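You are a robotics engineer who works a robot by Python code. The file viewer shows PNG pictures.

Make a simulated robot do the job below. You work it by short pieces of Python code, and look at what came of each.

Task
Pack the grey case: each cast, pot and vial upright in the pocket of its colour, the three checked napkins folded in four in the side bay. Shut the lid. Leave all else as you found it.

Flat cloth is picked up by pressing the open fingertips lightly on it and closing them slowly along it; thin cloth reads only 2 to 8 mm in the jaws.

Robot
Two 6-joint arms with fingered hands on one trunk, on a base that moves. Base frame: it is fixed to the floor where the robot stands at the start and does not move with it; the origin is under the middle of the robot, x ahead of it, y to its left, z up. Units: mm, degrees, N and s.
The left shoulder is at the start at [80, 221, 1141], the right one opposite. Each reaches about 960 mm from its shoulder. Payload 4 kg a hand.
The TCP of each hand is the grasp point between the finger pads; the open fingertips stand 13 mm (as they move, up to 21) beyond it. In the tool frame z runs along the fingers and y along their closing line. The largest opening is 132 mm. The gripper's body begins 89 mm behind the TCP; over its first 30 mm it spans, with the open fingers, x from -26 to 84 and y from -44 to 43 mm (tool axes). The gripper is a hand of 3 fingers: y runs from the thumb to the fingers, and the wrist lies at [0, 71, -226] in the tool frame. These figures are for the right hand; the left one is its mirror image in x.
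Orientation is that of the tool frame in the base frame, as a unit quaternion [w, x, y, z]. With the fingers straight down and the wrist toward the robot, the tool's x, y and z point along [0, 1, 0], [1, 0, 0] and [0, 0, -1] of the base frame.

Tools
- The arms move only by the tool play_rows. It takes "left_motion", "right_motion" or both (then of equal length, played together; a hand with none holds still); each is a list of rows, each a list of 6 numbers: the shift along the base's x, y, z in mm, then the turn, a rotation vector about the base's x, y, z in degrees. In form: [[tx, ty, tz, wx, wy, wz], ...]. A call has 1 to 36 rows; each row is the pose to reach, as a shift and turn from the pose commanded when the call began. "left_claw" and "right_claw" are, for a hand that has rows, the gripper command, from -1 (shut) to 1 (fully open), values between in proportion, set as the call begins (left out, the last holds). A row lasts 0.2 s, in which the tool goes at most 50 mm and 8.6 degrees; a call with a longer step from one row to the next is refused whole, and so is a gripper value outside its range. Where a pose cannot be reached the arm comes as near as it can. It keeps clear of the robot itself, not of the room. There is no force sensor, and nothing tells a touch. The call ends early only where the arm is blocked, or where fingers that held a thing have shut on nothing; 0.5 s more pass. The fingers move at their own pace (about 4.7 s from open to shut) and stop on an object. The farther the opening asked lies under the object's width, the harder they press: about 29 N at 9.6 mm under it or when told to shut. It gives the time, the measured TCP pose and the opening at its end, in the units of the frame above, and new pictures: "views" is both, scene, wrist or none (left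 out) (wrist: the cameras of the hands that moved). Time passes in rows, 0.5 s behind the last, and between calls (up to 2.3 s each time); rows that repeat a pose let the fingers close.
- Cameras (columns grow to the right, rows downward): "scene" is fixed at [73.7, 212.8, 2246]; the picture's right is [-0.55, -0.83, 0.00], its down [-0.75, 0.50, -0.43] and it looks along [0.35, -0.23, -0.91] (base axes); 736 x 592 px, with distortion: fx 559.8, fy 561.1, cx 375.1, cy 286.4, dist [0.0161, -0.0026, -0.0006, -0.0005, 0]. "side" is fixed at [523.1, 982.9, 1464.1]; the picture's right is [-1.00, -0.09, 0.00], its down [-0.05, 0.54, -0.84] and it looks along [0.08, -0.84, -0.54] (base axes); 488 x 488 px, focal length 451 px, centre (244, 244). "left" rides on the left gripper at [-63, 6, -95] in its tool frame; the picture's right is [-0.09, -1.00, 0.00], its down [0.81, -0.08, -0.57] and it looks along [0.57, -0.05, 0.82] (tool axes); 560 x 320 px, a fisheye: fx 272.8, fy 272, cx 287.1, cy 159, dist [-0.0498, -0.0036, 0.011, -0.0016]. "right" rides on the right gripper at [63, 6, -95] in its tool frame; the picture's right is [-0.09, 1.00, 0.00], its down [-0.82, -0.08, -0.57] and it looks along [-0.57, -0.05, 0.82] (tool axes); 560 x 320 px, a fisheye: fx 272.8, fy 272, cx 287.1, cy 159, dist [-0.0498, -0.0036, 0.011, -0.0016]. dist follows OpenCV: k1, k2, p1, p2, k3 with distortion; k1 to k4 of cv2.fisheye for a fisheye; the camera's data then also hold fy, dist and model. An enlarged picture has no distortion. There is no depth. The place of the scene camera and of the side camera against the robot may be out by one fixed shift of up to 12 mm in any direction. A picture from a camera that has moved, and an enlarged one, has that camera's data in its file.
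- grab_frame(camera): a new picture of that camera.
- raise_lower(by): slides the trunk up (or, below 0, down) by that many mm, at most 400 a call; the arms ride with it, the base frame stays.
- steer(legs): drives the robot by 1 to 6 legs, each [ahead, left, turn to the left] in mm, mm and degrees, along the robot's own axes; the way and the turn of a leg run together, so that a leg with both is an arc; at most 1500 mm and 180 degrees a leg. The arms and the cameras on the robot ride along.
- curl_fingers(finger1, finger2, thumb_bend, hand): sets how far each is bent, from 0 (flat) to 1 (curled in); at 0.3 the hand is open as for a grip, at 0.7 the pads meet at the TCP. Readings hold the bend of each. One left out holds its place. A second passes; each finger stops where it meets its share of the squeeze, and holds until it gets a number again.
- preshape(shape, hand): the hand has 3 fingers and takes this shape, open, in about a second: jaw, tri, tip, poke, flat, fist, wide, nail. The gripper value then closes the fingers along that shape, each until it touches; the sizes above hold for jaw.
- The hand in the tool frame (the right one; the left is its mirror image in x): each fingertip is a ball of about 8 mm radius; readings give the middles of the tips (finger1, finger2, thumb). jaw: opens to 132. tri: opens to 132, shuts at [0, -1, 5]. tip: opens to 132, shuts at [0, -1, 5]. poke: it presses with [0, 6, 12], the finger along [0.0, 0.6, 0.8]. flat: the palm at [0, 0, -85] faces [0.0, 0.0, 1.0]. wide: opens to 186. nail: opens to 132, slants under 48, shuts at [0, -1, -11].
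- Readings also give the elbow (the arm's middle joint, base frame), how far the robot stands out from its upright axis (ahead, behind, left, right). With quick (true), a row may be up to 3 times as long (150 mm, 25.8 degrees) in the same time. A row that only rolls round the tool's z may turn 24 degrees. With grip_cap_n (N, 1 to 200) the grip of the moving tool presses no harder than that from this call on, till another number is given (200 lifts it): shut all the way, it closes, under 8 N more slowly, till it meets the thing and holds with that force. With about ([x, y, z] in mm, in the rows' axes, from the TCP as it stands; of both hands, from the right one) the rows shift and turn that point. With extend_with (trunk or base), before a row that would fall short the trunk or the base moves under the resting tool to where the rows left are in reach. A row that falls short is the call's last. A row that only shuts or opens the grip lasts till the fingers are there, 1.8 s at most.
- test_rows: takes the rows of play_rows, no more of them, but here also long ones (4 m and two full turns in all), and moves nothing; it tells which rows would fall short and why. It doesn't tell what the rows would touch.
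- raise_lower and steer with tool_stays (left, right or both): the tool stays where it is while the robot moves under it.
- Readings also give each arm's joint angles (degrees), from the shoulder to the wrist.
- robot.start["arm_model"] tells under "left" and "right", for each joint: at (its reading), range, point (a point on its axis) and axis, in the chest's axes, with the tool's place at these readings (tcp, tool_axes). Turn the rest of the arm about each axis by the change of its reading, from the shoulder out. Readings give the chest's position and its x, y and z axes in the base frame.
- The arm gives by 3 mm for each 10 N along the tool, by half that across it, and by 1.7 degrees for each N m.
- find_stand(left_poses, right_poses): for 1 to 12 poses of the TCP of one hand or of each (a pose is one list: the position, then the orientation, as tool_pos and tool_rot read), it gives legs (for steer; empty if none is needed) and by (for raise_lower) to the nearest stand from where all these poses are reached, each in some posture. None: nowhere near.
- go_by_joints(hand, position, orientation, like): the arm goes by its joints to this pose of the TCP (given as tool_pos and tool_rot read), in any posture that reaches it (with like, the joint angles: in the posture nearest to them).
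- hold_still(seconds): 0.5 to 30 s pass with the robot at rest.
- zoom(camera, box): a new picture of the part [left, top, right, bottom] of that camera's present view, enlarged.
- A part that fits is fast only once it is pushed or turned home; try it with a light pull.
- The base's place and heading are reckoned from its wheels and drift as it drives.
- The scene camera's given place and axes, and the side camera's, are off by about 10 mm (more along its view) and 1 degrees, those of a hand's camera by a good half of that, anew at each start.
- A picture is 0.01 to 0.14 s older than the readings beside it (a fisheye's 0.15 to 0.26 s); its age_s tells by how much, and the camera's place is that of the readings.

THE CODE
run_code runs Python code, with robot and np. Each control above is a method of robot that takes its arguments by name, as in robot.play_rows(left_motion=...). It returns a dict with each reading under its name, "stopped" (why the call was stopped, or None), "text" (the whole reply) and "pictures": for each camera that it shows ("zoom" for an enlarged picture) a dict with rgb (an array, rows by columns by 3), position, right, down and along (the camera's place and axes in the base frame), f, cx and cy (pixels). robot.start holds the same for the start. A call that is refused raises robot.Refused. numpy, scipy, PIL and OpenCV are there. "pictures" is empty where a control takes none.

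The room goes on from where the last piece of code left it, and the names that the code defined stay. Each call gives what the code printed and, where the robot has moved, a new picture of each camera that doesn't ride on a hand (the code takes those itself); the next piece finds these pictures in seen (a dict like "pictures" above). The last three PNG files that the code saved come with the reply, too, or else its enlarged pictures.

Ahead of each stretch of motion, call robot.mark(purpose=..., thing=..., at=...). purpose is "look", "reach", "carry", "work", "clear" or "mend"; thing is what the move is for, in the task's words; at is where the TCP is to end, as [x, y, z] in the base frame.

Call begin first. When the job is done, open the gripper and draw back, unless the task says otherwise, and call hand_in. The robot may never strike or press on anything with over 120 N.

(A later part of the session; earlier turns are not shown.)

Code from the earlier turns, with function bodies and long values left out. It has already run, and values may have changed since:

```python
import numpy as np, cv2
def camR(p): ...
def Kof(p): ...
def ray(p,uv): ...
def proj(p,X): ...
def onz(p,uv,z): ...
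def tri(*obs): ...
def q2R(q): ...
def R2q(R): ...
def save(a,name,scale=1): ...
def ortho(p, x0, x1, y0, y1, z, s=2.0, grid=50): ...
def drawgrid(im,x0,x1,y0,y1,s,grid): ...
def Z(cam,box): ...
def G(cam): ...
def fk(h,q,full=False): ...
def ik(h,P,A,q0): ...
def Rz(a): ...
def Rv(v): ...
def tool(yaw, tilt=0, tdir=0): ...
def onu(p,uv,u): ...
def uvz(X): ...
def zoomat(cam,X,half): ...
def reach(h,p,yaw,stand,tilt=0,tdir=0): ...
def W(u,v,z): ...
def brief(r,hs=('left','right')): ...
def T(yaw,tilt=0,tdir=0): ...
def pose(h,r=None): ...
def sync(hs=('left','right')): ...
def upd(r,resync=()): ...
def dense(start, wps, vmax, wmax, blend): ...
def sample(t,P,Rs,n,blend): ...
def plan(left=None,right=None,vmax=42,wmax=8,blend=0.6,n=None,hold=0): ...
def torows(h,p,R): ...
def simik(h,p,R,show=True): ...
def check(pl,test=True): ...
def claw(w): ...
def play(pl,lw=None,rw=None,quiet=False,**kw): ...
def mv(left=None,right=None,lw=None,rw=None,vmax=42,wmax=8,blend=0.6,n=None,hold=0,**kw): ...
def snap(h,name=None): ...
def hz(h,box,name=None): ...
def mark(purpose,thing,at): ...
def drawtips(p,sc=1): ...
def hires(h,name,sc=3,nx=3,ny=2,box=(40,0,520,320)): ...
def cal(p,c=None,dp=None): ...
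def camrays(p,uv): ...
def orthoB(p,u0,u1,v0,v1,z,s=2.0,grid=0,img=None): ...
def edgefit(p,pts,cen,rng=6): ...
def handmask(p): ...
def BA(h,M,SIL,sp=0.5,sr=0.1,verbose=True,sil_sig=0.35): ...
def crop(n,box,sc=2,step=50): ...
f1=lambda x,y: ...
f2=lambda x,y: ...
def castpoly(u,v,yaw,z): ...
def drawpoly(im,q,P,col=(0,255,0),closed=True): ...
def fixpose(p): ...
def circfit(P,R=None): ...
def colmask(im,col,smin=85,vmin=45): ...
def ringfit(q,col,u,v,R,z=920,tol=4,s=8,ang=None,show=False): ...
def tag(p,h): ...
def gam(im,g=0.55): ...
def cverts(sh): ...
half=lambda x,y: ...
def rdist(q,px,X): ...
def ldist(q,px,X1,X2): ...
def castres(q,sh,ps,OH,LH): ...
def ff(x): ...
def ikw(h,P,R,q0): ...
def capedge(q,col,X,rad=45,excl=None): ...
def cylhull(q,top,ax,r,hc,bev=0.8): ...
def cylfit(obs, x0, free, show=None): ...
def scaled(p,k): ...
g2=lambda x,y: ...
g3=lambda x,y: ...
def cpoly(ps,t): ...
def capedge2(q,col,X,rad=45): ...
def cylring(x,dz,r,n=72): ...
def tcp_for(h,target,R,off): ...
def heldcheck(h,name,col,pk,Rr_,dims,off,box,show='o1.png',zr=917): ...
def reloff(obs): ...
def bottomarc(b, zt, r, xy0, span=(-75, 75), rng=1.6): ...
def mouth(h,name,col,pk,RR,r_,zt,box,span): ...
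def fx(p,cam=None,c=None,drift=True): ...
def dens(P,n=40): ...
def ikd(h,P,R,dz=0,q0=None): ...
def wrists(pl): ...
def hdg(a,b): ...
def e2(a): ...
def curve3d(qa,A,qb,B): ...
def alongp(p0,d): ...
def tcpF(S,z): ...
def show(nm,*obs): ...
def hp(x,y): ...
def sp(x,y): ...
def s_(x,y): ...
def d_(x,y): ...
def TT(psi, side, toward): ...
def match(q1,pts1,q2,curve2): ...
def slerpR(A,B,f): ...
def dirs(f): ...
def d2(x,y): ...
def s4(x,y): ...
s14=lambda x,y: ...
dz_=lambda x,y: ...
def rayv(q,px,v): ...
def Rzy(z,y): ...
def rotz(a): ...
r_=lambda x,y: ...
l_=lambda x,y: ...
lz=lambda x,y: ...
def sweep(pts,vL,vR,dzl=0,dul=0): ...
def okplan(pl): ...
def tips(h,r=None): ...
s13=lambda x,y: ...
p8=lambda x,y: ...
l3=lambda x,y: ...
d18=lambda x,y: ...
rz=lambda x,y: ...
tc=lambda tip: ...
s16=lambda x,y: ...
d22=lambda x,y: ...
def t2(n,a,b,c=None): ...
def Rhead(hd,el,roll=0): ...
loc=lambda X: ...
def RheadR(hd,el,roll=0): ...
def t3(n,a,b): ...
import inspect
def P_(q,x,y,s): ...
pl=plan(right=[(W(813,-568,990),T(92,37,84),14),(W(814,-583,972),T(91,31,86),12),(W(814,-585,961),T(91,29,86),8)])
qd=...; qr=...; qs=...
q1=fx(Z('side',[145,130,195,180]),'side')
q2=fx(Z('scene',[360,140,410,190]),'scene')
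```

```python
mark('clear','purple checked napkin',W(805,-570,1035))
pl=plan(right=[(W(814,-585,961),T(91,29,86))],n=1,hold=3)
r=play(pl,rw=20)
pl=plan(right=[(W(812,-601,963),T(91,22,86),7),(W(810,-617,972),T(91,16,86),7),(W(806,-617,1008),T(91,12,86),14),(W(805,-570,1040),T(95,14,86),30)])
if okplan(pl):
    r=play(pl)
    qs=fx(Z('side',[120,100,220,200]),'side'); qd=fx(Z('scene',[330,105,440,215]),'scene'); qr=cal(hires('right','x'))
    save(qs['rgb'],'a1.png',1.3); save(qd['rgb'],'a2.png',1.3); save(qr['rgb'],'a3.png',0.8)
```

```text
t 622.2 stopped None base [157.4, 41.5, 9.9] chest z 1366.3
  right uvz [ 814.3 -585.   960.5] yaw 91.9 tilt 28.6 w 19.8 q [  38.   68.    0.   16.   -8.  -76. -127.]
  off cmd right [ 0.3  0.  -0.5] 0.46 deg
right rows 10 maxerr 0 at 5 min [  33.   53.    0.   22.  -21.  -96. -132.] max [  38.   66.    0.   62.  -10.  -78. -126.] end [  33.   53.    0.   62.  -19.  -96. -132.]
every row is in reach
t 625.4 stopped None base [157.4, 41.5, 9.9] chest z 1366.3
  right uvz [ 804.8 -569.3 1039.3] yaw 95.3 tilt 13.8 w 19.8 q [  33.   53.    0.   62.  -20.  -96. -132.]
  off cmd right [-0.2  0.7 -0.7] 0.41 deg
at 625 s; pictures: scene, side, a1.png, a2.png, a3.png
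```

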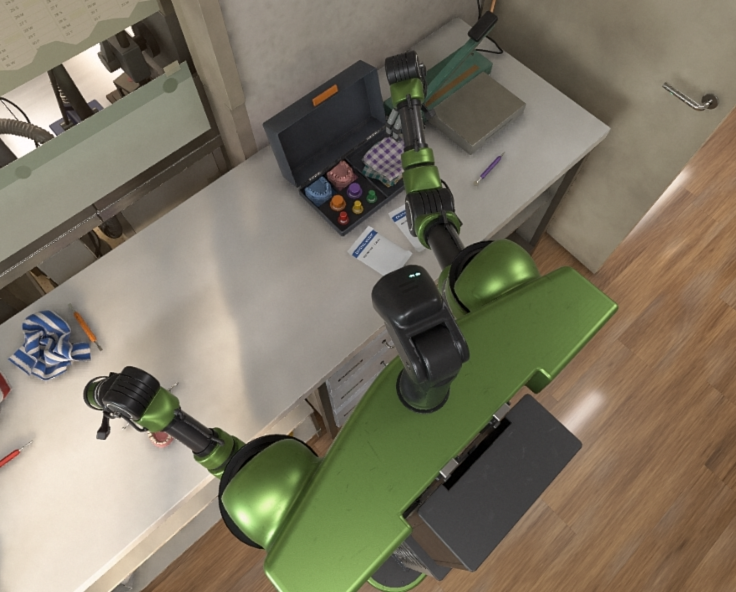

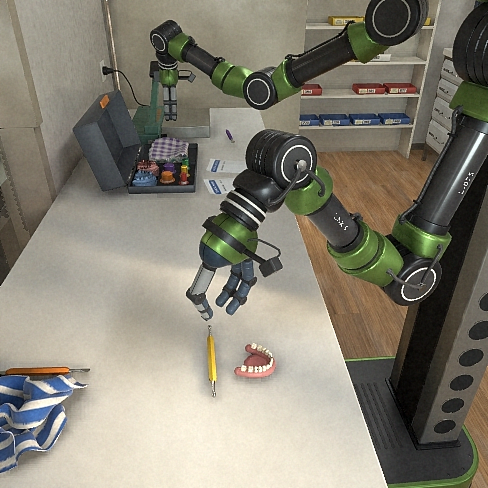

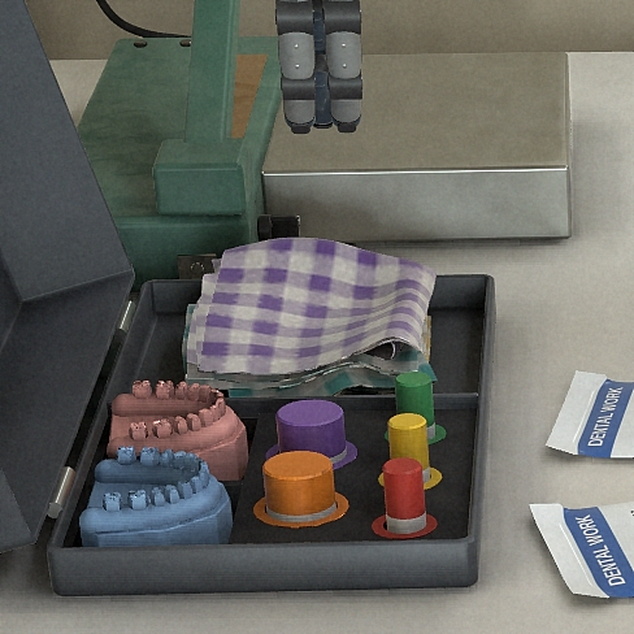

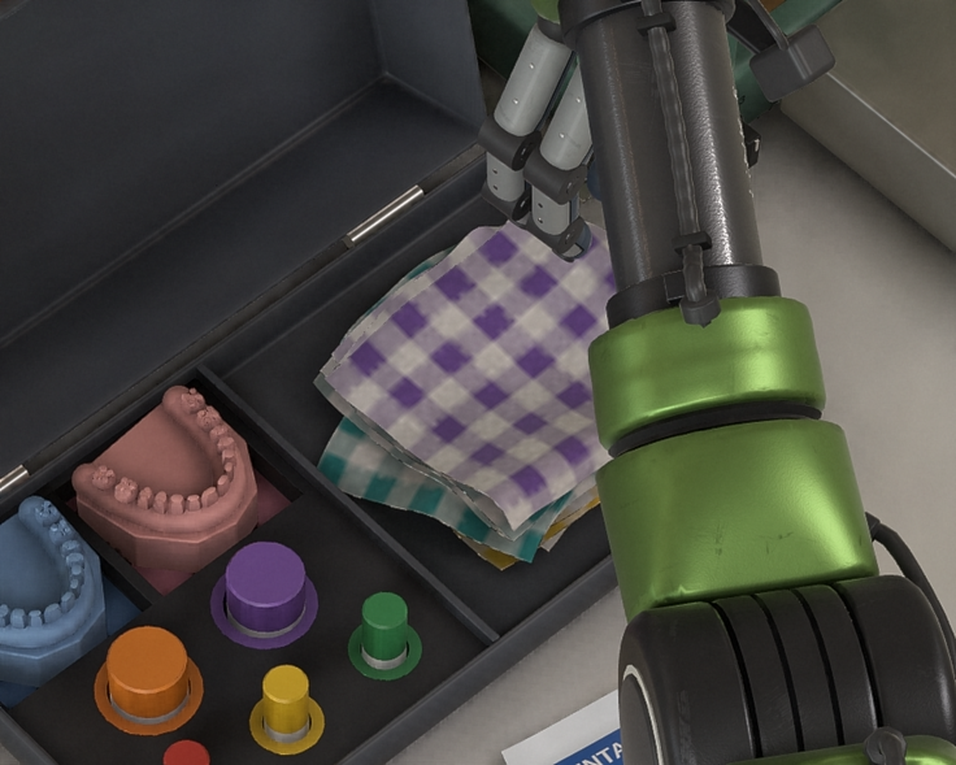

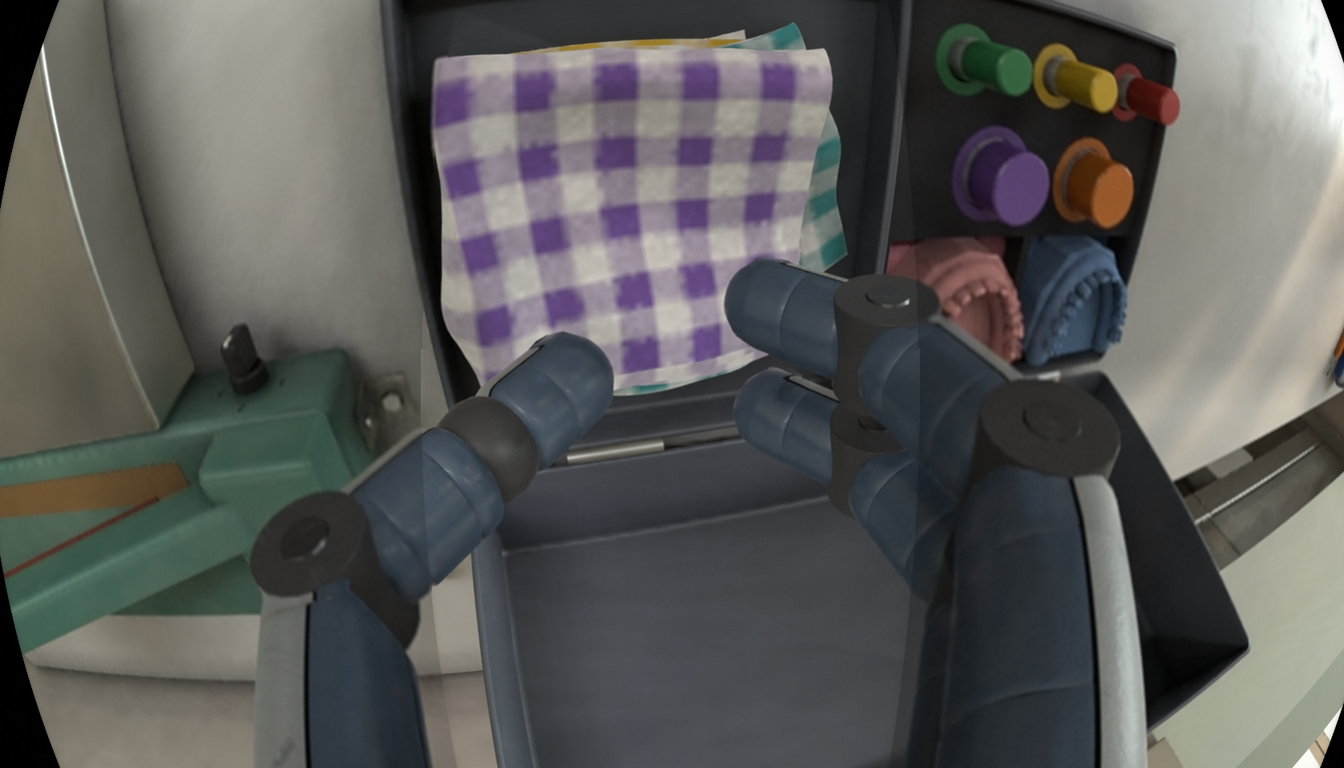

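```python
for nm,obs in [('near free',[P_(qd,512,527,1.3),P_(qr,825,50,.8),P_(qs,420,366,1.3)]),
               ('spine near',[P_(qs,437,275,1.3),P_(qr,435,58,.8)]),
               ('spine mid',[P_(qs,305,238,1.3),P_(qr,443,305,.8)]),
               ('spine far',[P_(qs,224,250,1.3),P_(qd,470,229,1.3)]),
               ]:
    X,res=tri(*obs); print(nm,uvz(X).round(),np.round(res,1))
for px in [(435,58),(435,150),(442,250),(443,305),(480,378)]:
    print(px,[uvz(onz(qr,(px[0]/.8,px[1]/.8),z)).round() for z in (940,955,965)])
print('rim',[uvz(onz(qr,(x/.8,y/.8),925)).round() for x,y in [(398,30),(408,150),(428,290),(447,370)]])
```

```text
near free [ 759. -495.  929.] [3.8 2.5 3.5]
spine near [ 753. -615.  931.] [0.9 0.9]
spine mid [ 824. -620.  952.] [1.9 1.9]
spine far [ 861. -571.  964.] [1.5 1.5]
(435, 58) [array([ 753., -613.,  940.]), array([ 752., -611.,  955.]), array([ 751., -610.,  965.])]
(435, 150) [array([ 781., -617.,  940.]), array([ 778., -614.,  955.]), array([ 775., -613.,  965.])]
(442, 250) [array([ 813., -620.,  940.]), array([ 807., -617.,  955.]), array([ 803., -615.,  965.])]
(443, 305) [array([ 832., -623.,  940.]), array([ 824., -620.,  955.]), array([ 820., -618.,  965.])]
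(480, 378) [array([ 862., -616.,  940.]), array([ 852., -614.,  955.]), array([ 845., -612.,  965.])]
rim [array([ 743., -626.,  925.]), array([ 783., -628.,  925.]), array([ 833., -630.,  925.]), array([ 866., -630.,  925.])]
at 625 s; pictures: none, as the robot has not moved
```

```python
ls=fx(Z('side',[65,85,185,205]),'side'); ld=fx(Z('scene',[250,50,430,230]),'scene')
save(gam(ls['rgb']),'a1.png',2); save(gam(ld['rgb']),'a2.png',1.5)
print(ls['rgb'].shape, ld['rgb'].shape)
```

```text
(488, 488, 3) (589, 736, 3)
at 625 s; pictures: a1.png, a2.png
```

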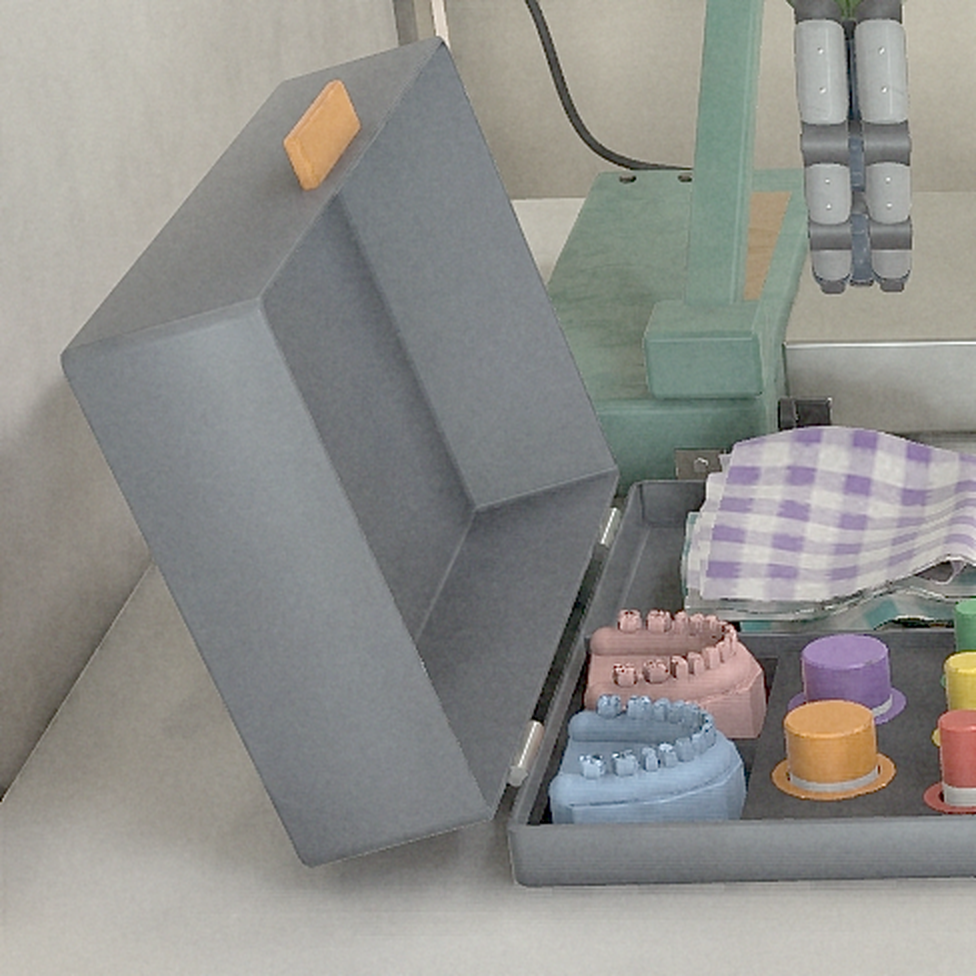

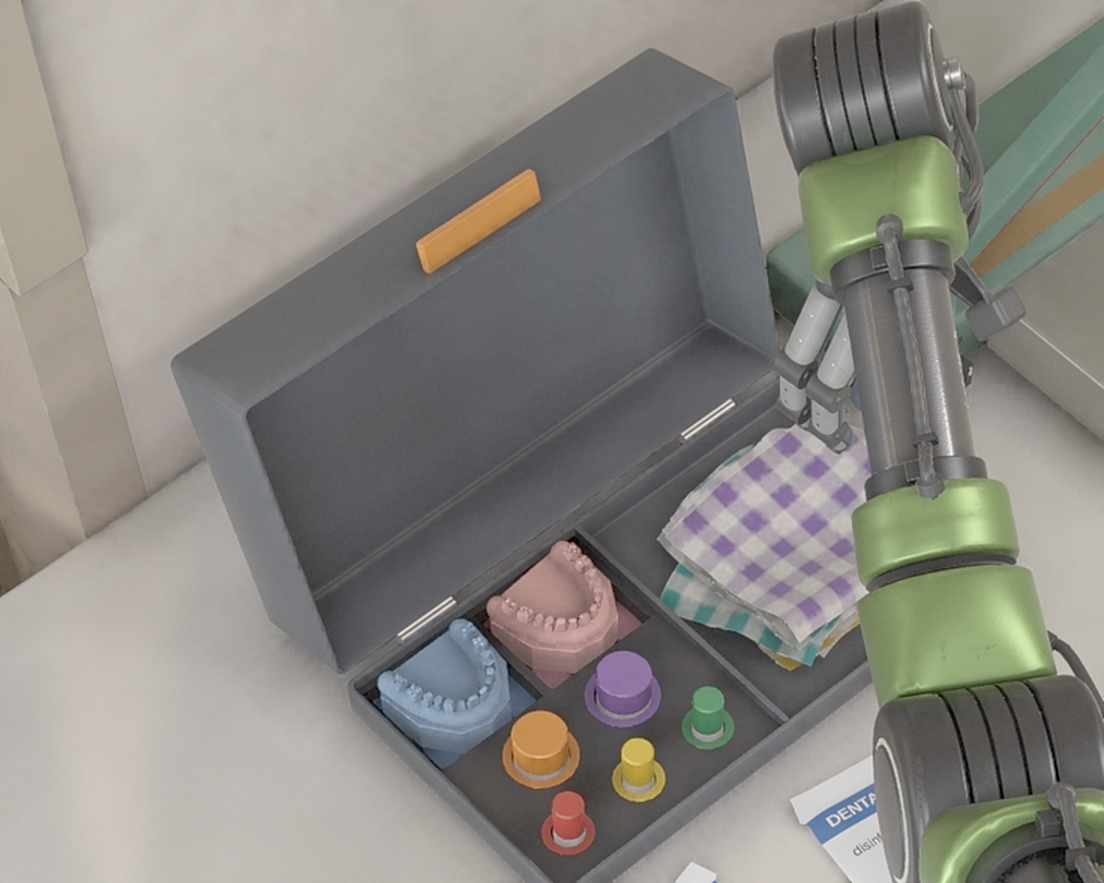

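```python
LP={}
for nm,a,b in [('rimL',(259,299),(243,410)),('backL',(62,356),(172,362)),('rimR',(444,37),(735,93)),('backR',(283,81),(652,47)),
               ('hingeL_rim',(490,820),(338,671)),('hingeL_back',(306,867),(272,622)),
               ('tabL_rim',(311,190),(428,274)),('tabR_rim',(361,125),(541,202)),('tabL_back',(285,141),(415,241)),('tabR_back',(338,80),(532,168)),
               ('h1a',(519,775),(399,638)),('h1b',(538,724),(455,600)),('h2a',(604,546),(683,437)),('h2b',(614,509),(733,402))]:
    X,res=tri(P_(ls,*a,2),P_(ld,*b,1.5)); LP[nm]=uvz(X); print(nm,uvz(X).round(1),np.round(res,1))
print('lid rim corner R from hand', uvz(tri(P_(qr,1249,648,.8),P_(ld,243,410,1.5))[0]).round(), tri(P_(qr,1249,648,.8),P_(ld,243,410,1.5))[1])
print('hinge from hand', [uvz(tri(P_(qr,*a,.8),P_(ld,*b,1.5))[0]).round(1) for a,b in [((663,445),(683,437)),((568,458),(733,402))]])
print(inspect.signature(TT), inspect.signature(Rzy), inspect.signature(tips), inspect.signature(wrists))
```

```text
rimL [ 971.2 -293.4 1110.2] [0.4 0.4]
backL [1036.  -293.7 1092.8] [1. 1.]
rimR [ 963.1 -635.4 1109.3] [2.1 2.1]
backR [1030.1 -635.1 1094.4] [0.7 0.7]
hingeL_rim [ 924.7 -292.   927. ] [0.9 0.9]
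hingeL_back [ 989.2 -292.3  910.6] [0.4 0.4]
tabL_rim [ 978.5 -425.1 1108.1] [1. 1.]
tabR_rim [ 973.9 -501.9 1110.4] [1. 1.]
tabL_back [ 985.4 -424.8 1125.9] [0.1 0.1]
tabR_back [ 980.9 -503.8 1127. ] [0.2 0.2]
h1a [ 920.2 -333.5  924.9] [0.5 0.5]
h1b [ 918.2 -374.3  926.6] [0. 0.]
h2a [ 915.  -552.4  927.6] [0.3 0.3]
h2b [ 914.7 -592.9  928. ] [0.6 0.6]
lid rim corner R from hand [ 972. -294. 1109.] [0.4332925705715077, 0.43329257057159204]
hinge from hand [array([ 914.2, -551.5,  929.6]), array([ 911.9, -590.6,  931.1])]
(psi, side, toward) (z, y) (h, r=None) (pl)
at 625 s; pictures: none, as the robot has not moved
```

```python
print('wall', [uvz(onz(ls,(x/2,y/2),900.5)).round() for x,y in [(2,800),(150,567)]], [uvz(onz(ld,(x/1.5,y/1.5),900.5)).round() for x,y in [(2,592),(205,460),(740,95)]])
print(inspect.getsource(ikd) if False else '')
# lid frame
eu=(W(1,0,0)-W(0,0,0)); ev=(W(0,1,0)-W(0,0,0)); ez=np.array([0,0,1.])
ang=np.radians(-1.3)
cu=np.cos(ang)*eu+np.sin(ang)*ev; cv=-np.sin(ang)*eu+np.cos(ang)*ev
print('cv in uv', uvz(W(0,0,0)+cv*100))
H0=W(920,-333,926.5)
def lidP(th,a,b,v):
    t=np.radians(th); A=-np.cos(t)*cu+np.sin(t)*ez; B=np.sin(t)*cu+np.cos(t)*ez
    return H0+cv*(v+333)+a*A+b*B
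def lidR(lam,psi):
    # tool z leans forward by lam in the lid's plane; psi=180 -> fingers toward robot
    l=np.radians(lam); z=np.sin(l)*cu-np.cos(l)*ez; f=np.cos(l)*cu+np.sin(l)*ez
    p=np.radians(psi); y=np.cos(p)*f+np.sin(p)*cv
    return np.column_stack([np.cross(y,z),y,z])
print(uvz(lidP(105.3,190.4,0,-293)), uvz(lidP(105.3,190.4,67,-293)), uvz(lidP(105.3,190.4,0,-635)))
print(np.round(lidR(0,95),2)); print(np.round(T(95,0,0),2))
print(ikd('right',lidP(105,180,33,-345),lidR(10,163)))
```

```text
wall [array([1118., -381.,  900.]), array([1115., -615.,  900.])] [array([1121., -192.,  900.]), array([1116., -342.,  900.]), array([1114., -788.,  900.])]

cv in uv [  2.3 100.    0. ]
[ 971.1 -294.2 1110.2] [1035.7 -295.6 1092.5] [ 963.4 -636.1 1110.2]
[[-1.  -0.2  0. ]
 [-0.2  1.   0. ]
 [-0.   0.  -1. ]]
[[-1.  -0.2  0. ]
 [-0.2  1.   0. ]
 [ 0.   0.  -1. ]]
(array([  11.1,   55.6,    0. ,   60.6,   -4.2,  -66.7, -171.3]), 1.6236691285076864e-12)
at 625 s; pictures: none, as the robot has not moved
```

```python
for v in (-355,):
  for th,lam,a in [(105,5,166),(105,10,166),(95,12,168),(80,18,172),(65,28,175),(50,38,177),(35,48,178),(22,55,178),(15,60,178),(15,70,178)]:
    out=[]
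    for psi in (150,160,165):
        P=lidP(th,a,33,v); R=lidR(lam,psi)
        q,e=ikd('right',P,R)
        out.append(str(np.round(q).astype(int))+' %.1f'%e)
    wr=uvz(P+R@np.array([0,71,-226]))
    print(th,lam,uvz(P).round(),wr.round(),' | '.join(out))
print(robot.start['arm_model']['right'])
```

```text
105 5 [ 994. -357. 1078.] [ 907. -336. 1297.] [  10   60    0   52  -14  -69 -158] 0.0 | [  11   59    0   53   -7  -68 -169] 0.0 | [  11   59    0   53   -5  -67 -172] 11.1
105 10 [ 994. -357. 1078.] [ 888. -336. 1289.] [  11   55    0   59  -13  -67 -157] 0.0 | [  12   54    0   61   -6  -66 -169] 0.0 | [  12   54    0   61   -4  -65 -172] 10.1
95 12 [ 967. -356. 1091.] [ 853. -335. 1298.] [  11   50    0   72  -12  -72 -159] 0.0 | [  12   49    0   73   -5  -71 -169] 0.0 | [  12   49    0   73   -3  -70 -172] 12.9
80 18 [ 922. -355. 1102.] [ 788. -334. 1295.] [  12   40    0   90  -11  -75 -160] 0.0 | [  13   40    0   91   -3  -73 -170] 0.0 | [  13   40    0   91   -2  -73 -172] 14.9
65 28 [ 875. -354. 1099.] [ 709. -332. 1266.] [  14   28    0  107   -8  -70 -159] 0.0 | [  15   28    0  107    0  -68 -170] 0.0 | [  15   28    0  107    1  -68 -172] 14.4
50 38 [ 831. -353. 1083.] [ 638. -330. 1219.] [  16   16    0  118   -6  -59 -157] 0.0 | [  18   15    0  118    3  -57 -170] 0.0 | [  17   15    0  118    3  -56 -172] 15.8
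35 48 [ 793. -352. 1056.] [ 579. -329. 1156.] [  18    2    0  123   -3  -41 -155] 0.0 | [  20    2    0  123    8  -39 -172] 1.7 | [  18    2    0  123    5  -38 -172] 21.2
22 55 [ 767. -352. 1024.] [ 543. -328. 1097.] [  20   -7    0  123   -1  -25 -155] 0.0 | [  20   -7    0  122    9  -23 -172] 11.8 | [  18   -7    0  122    5  -22 -172] 27.7
15 60 [ 756. -351. 1004.] [ 527. -328. 1058.] [  21  -11    0  120    3  -13 -157] 0.0 | [  20  -11    0  120   10  -11 -172] 18.3 | [  18  -11    0  120    6  -10 -172] 31.7
15 70 [ 756. -351. 1004.] [ 521. -328. 1017.] [  22  -13    0  115   -8    4 -143] 0.0 | [  24  -13    0  114  -50   11 -108] 0.0 | [  25  -12    0  113  -56   15 -106] 0.0
{'at': [-4.27, 82.24, 0.0, 123.24, -3.01, 114.7, 2.09], 'range': [[-107.0, 107.0], [-66.0, 124.0], [0.0, 0.0], [2.0, 147.0], [-164.0, 164.0], [-115.0, 115.0], [-172.0, 172.0]], 'point': [[77.7, -221.1, 103.8], [77.9, -221.0, 0.2], [189.1, -212.7, -14.7], [453.6, -193.0, -12.1], [440.6, -194.0, 103.0], [340.4, -201.5, 312.8], [295.7, -201.4, 259.0]], 'axis': [[0.0018, 0.0002, -1.0], [0.0744, -0.9972, 0.0], [0.0, 0.0, 0.0], [0.0744, -0.9972, 0.0], [-0.4306, -0.0322, 0.902], [0.027, -0.9994, -0.0227], [-0.6397, 0.0002, -0.7686]], 'slides': [False, False, False, False, False, False, False], 'tcp': [270.6, -201.5, 86.9], 'tool_axes': [[0.001, 1.0, -0.0005], [1.0, -0.001, 0.004], [0.004, -0.0006, -1.0]]}
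at 625 s; pictures: none, as the robot has not moved
```

```python
mark('work','stack of folded napkins',W(822,-587,942))
pl=plan(right=[(W(820,-590,985),T(92,5,86),28),(W(822,-587,942),T(92,3,86),14)],hold=1)
if okplan(pl):
    r=play(pl)
    qr=cal(hires('right','x')); save(qr['rgb'],'a3.png',0.6)
    qs=fx(Z('side',[120,100,220,200]),'side'); save(qs['rgb'],'a1.png',1.3)
```

```text
right rows 7 maxerr 0 at 1 min [  30.   50.    0.   49.  -31.  -91. -130.] max [  32.   52.    0.   59.  -23.  -79. -121.] end [  30.   50.    0.   49.  -31.  -79. -121.]
every row is in reach
t 627.1 stopped None base [157.4, 41.5, 9.9] chest z 1366.3
  right uvz [ 821.6 -586.6  941.4] yaw 92.2 tilt 2.8 w 19.8 q [  30.   50.    0.   50.  -31.  -79. -122.]
  off cmd right [-0.4  0.4 -0.6] 0.43 deg
at 627 s; pictures: scene, side, a3.png, a1.png
```

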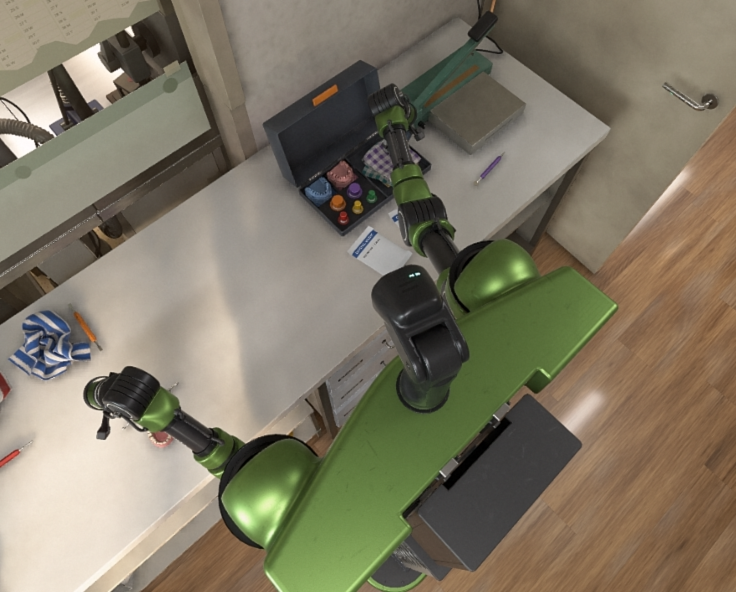

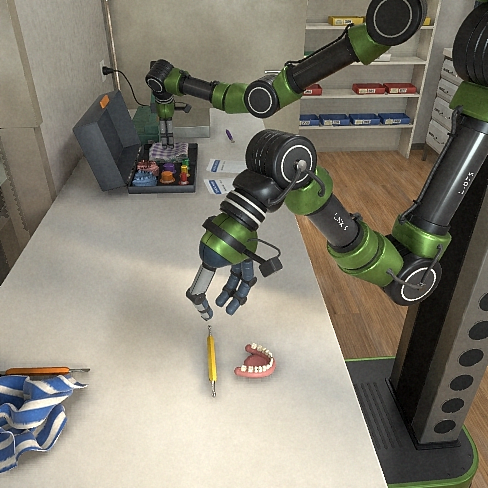

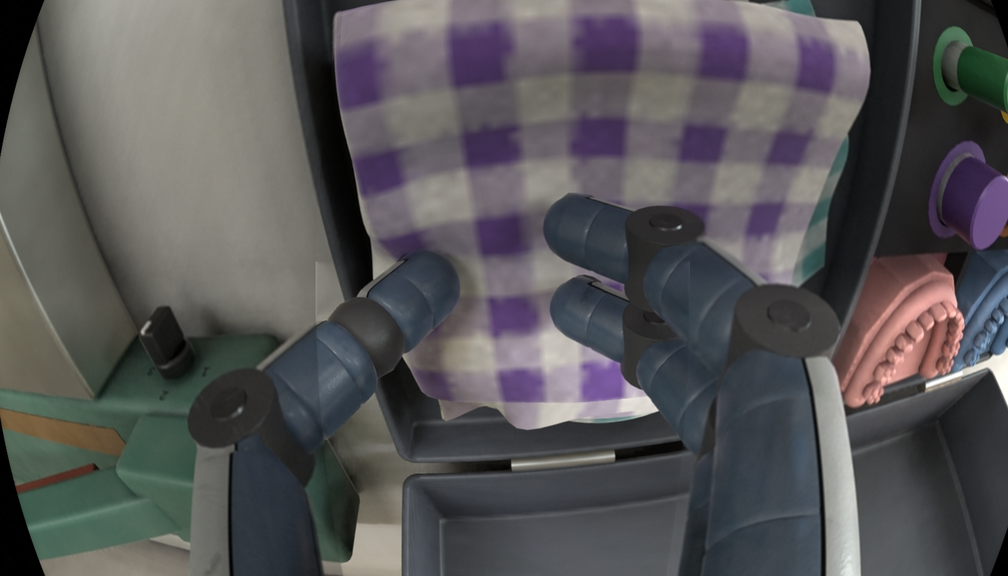

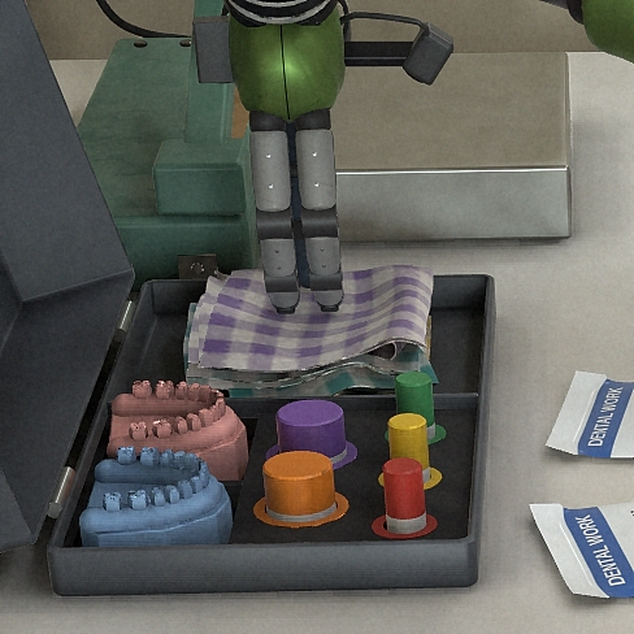

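```python
VL=-355; PS=157
R0=lidR(5,PS); P0=lidP(105.3,166,33,VL); Ppre=P0-R0[:,2]*72
print(uvz(P0),uvz(Ppre))
mark('reach','lid',P0)
pl=plan(right=[(W(820,-582,1000),T(92,3,86),32),(W(850,-470,1110),lidR(5,122),42),(W(930,-385,1165),lidR(5,148),40),(Ppre,R0,25)])
if okplan(pl):
    r=play(pl,rw=118)
    qs=fx(Z('side',[65,60,205,200]),'side'); qd=fx(Z('scene',[250,50,430,230]),'scene'); qr=cal(hires('right','x'))
    save(gam(qs['rgb']),'a1.png',1.8); save(qd['rgb'],'a2.png',1.4); save(qr['rgb'],'a3.png',0.8)
```

```text
[ 995.1 -356.7 1077.9] [ 988.8 -356.6 1149.6]
right rows 12 maxerr 0 at 11 min [  11.   47.    0.   54.  -31.  -92. -167.] max [  30.   63.    0.   83.   -8.  -76. -124.] end [  11.   63.    0.   57.   -8.  -76. -167.]
every row is in reach
t 630.2 stopped None base [157.4, 41.5, 9.9] chest z 1366.3
  right uvz [ 988.6 -355.4 1150.2] yaw 155.7 tilt 4.9 w 118.1 q [  11.   63.    0.   58.   -8.  -77. -167.]
  off cmd right [-0.3  1.1  0.6] 0.14 deg
at 630 s; pictures: scene, side, a1.png, a2.png, a3.png
```

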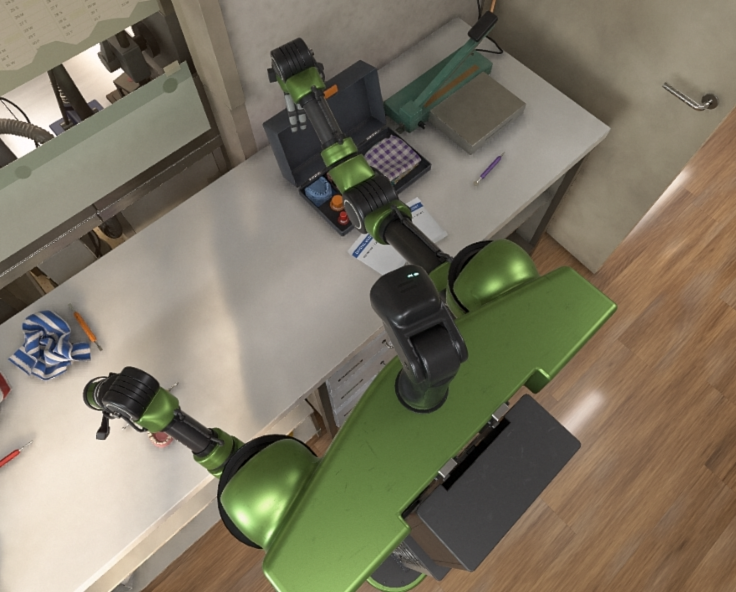

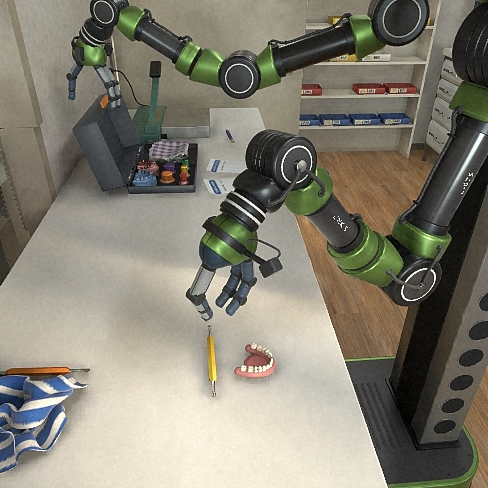

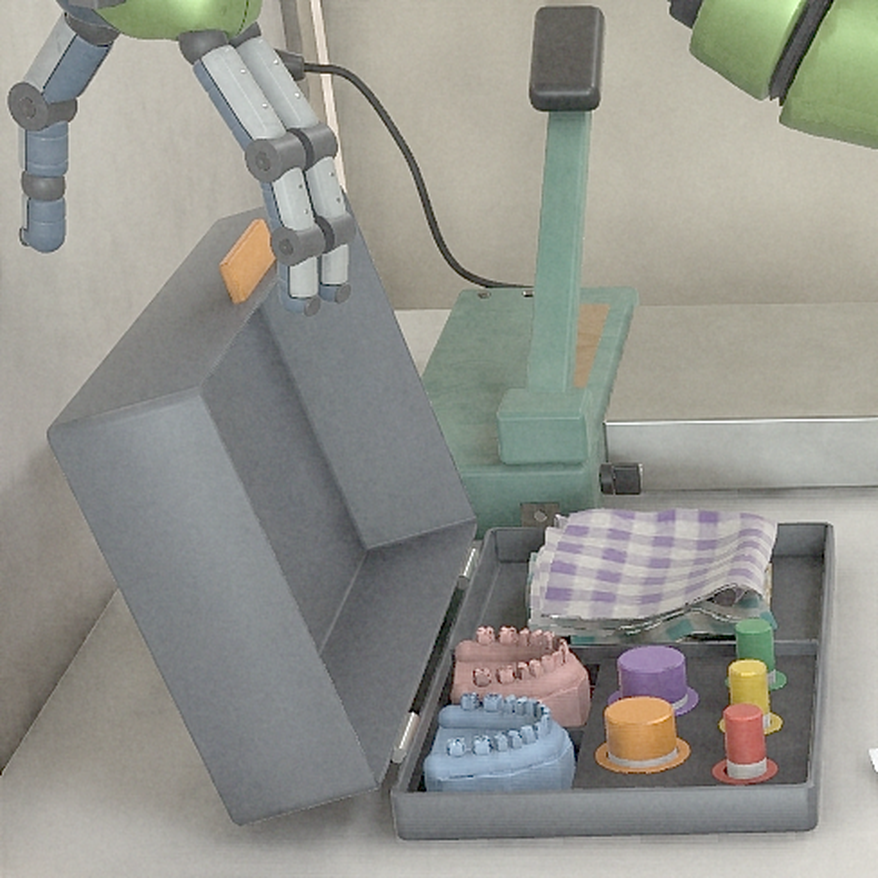

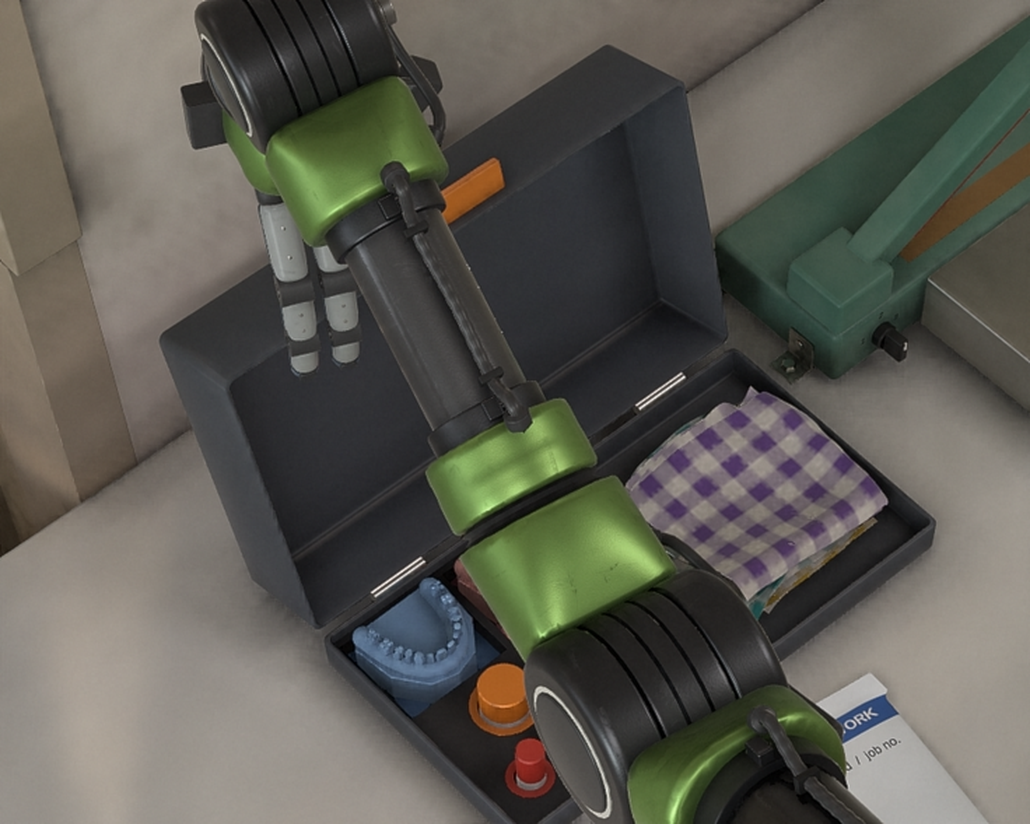

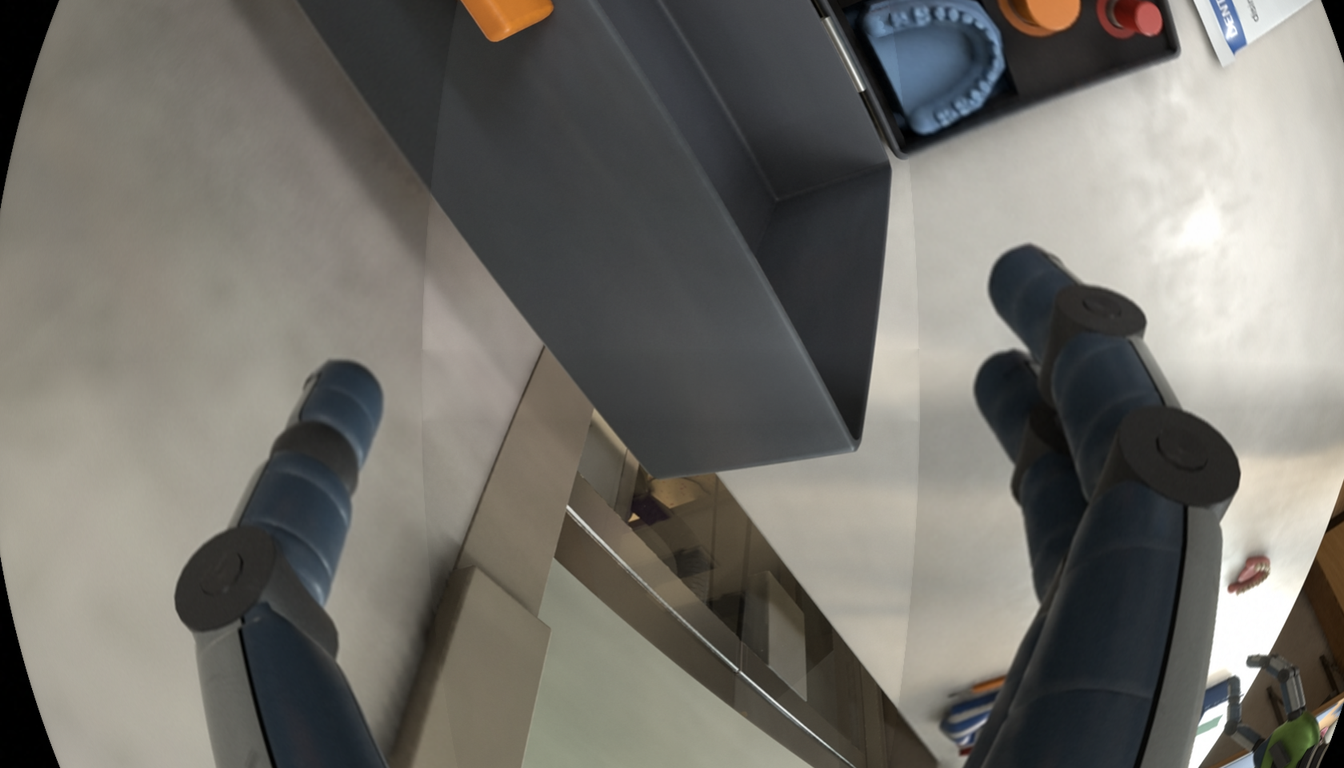

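```python
print(uvz(tri(P_(qr,858,451,.8),P_(ld,243,410,1.5),P_(ls,259,299,2))[0]).round(1), uvz(tri(P_(qr,655,477,.8),P_(ld,172,362,1.5),P_(ls,62,356,2))[0]).round(1))
print(uvz(tri(P_(qr,858,451,.8),P_(ls,259,299,2))[0]).round(1), uvz(tri(P_(qr,655,477,.8),P_(ls,62,356,2))[0]).round(1))
print(tips('right'))
q1=fx(Z('side',[125,125,205,205]),'side'); q2=fx(Z('scene',[355,120,435,200]),'scene')
save(gam(q1['rgb']),'a1.png',1.8); save(gam(q2['rgb']),'a2.png',1.4)
ref_s=fx(Z('side',[110,120,210,220]),'side'); ref_d=fx(Z('scene',[290,140,440,250]),'scene')
```

```text
[ 971.8 -292.1 1111.4] [1036.8 -293.4 1093.7]
[ 972.5 -290.9 1111.6] [1037.7 -293.2 1094.3]
[[ 924.6 -338.7 1139.7]
 [ 933.4 -317.  1140.3]
 [1050.5 -383.1 1151.8]]
at 630 s; pictures: a1.png, a2.png
```

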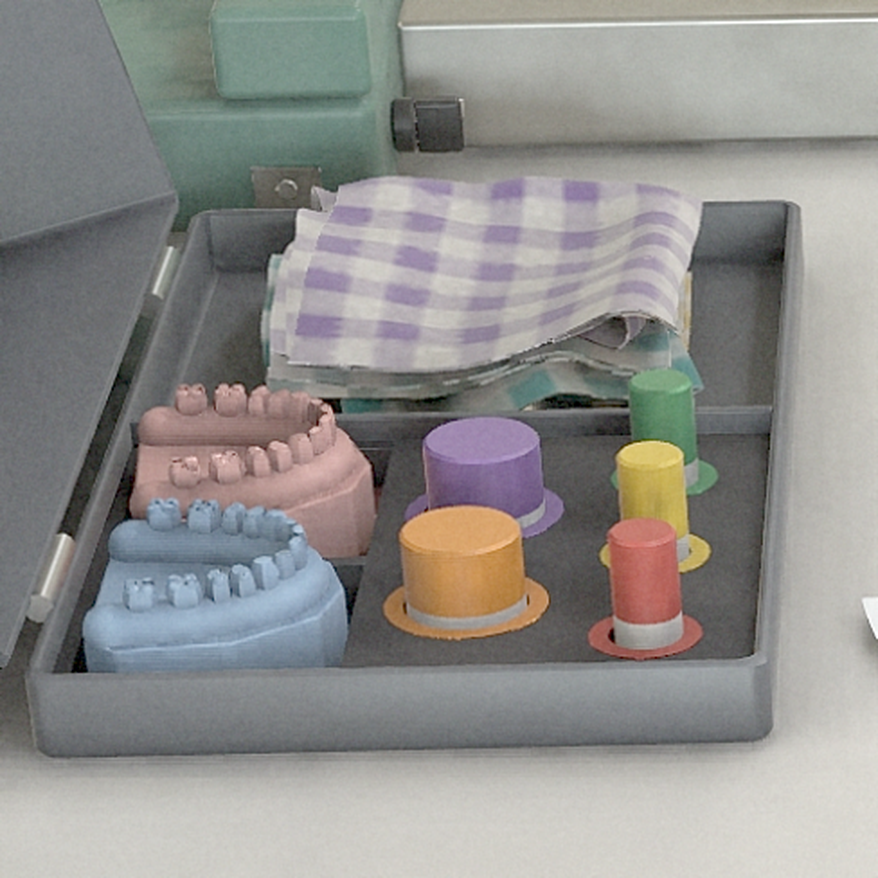

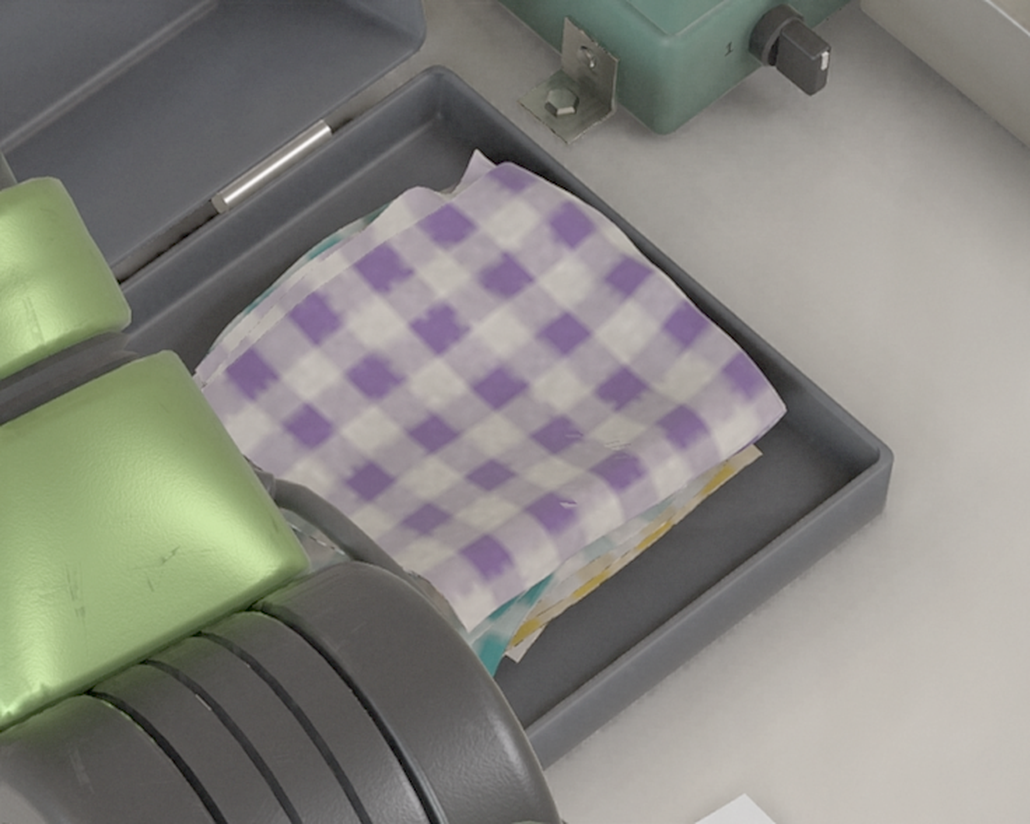

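```python
for px in [(560,190),(620,232),(690,300),(786,408)]:
    print(px,[uvz(onz(q2,(px[0]/1.4,px[1]/1.4),z)).round() for z in (928,935,942)])
print('rim inner',[uvz(onz(q2,(x/1.4,y/1.4),925)).round() for x,y in [(440,80),(790,385),(875,455)]],'outer',[uvz(onz(q2,(x/1.4,y/1.4),925)).round() for x,y in [(445,68),(620,218),(890,450)]])
for px in [(400,177),(540,176),(690,197)]:
    print(px,[uvz(onz(q1,(px[0]/1.8,px[1]/1.8),z)).round() for z in (935,942,948)])
print(uvz(tri(P_(q1,702,203,1.8),P_(q2,786,408,1.4))[0]).round(), uvz(tri(P_(q1,313,187,1.8),P_(q2,476,150,1.4))[0]).round())
```

```text
(560, 190) [array([ 851., -626.,  928.]), array([ 847., -621.,  935.]), array([ 843., -617.,  942.])]
(620, 232) [array([ 829., -628.,  928.]), array([ 825., -623.,  935.]), array([ 821., -619.,  942.])]
(690, 300) [array([ 798., -625.,  928.]), array([ 794., -621.,  935.]), array([ 791., -617.,  942.])]
(786, 408) [array([ 753., -618.,  928.]), array([ 750., -614.,  935.]), array([ 746., -610.,  942.])]
rim inner [array([ 906., -630.,  925.]), array([ 759., -627.,  925.]), array([ 726., -627.,  925.])] outer [array([ 908., -634.,  925.]), array([ 834., -633.,  925.]), array([ 724., -631.,  925.])]
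(400, 177) [array([ 847., -633.,  935.]), array([ 845., -613.,  942.]), array([ 843., -595.,  948.])]
(540, 176) [array([ 803., -630.,  935.]), array([ 802., -610.,  942.]), array([ 800., -593.,  948.])]
(690, 197) [array([ 755., -607.,  935.]), array([ 754., -587.,  942.]), array([ 754., -570.,  948.])]
[ 752. -618.  929.] [ 872. -611.  940.]
at 630 s; pictures: none, as the robot has not moved
```

```python
pl=plan(right=[(P0+cu*1,R0,24)])
if okplan(pl): r=play(pl)
mark('work','lid',lidP(97,167,33,VL))
pl=plan(right=[(lidP(101,166,33,VL),lidR(6.5,PS),5),(lidP(97,167,33,VL),lidR(8,PS),6)])
if okplan(pl):
    r=play(pl,rw=96,grip_cap_n=8)
    qs=fx(Z('side',[65,60,205,200]),'side'); qr=cal(hires('right','x'))
    now_s=fx(Z('side',[110,120,210,220]),'side'); now_d=fx(Z('scene',[290,140,440,250]),'scene')
    save(gam(qs['rgb']),'a1.png',1.8); save(np.hstack([gam(ref_s['rgb']),gam(now_s['rgb'])]),'a2.png',1.4); save(qr['rgb'],'a3.png',0.8)
```

```text
right rows 4 maxerr 0 at 3 min [  11.   59.    0.   52.   -9.  -74. -167.] max [  11.   62.    0.   56.   -8.  -68. -166.] end [  11.   59.    0.   52.   -9.  -68. -166.]
every row is in reach
t 631.6 stopped None base [157.4, 41.5, 9.9] chest z 1366.3
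  right uvz [ 996.3 -355.5 1077.9] yaw 155.5 tilt 5.0 w 118.1 q [  11.   59.    0.   53.   -9.  -68. -165.]
  off cmd right [ 0.2  1.2 -0. ] 0.11 deg
right rows 5 maxerr 0 at 2 min [  11.   53.    0.   55.   -9.  -72. -166.] max [  12.   58.    0.   66.   -8.  -69. -166.] end [  12.   53.    0.   66.   -8.  -72. -166.]
every row is in reach
t 633.3 stopped None base [157.4, 41.5, 9.9] chest z 1366.3
  right uvz [ 973.1 -355.7 1089.3] yaw 155.5 tilt 8.3 w 90.9 q [  12.   53.    0.   67.   -8.  -72. -167.]
  off cmd right [0.5 0.5 1.1] 0.34 deg
at 633 s; pictures: scene, side, a1.png, a2.png, a3.png
```

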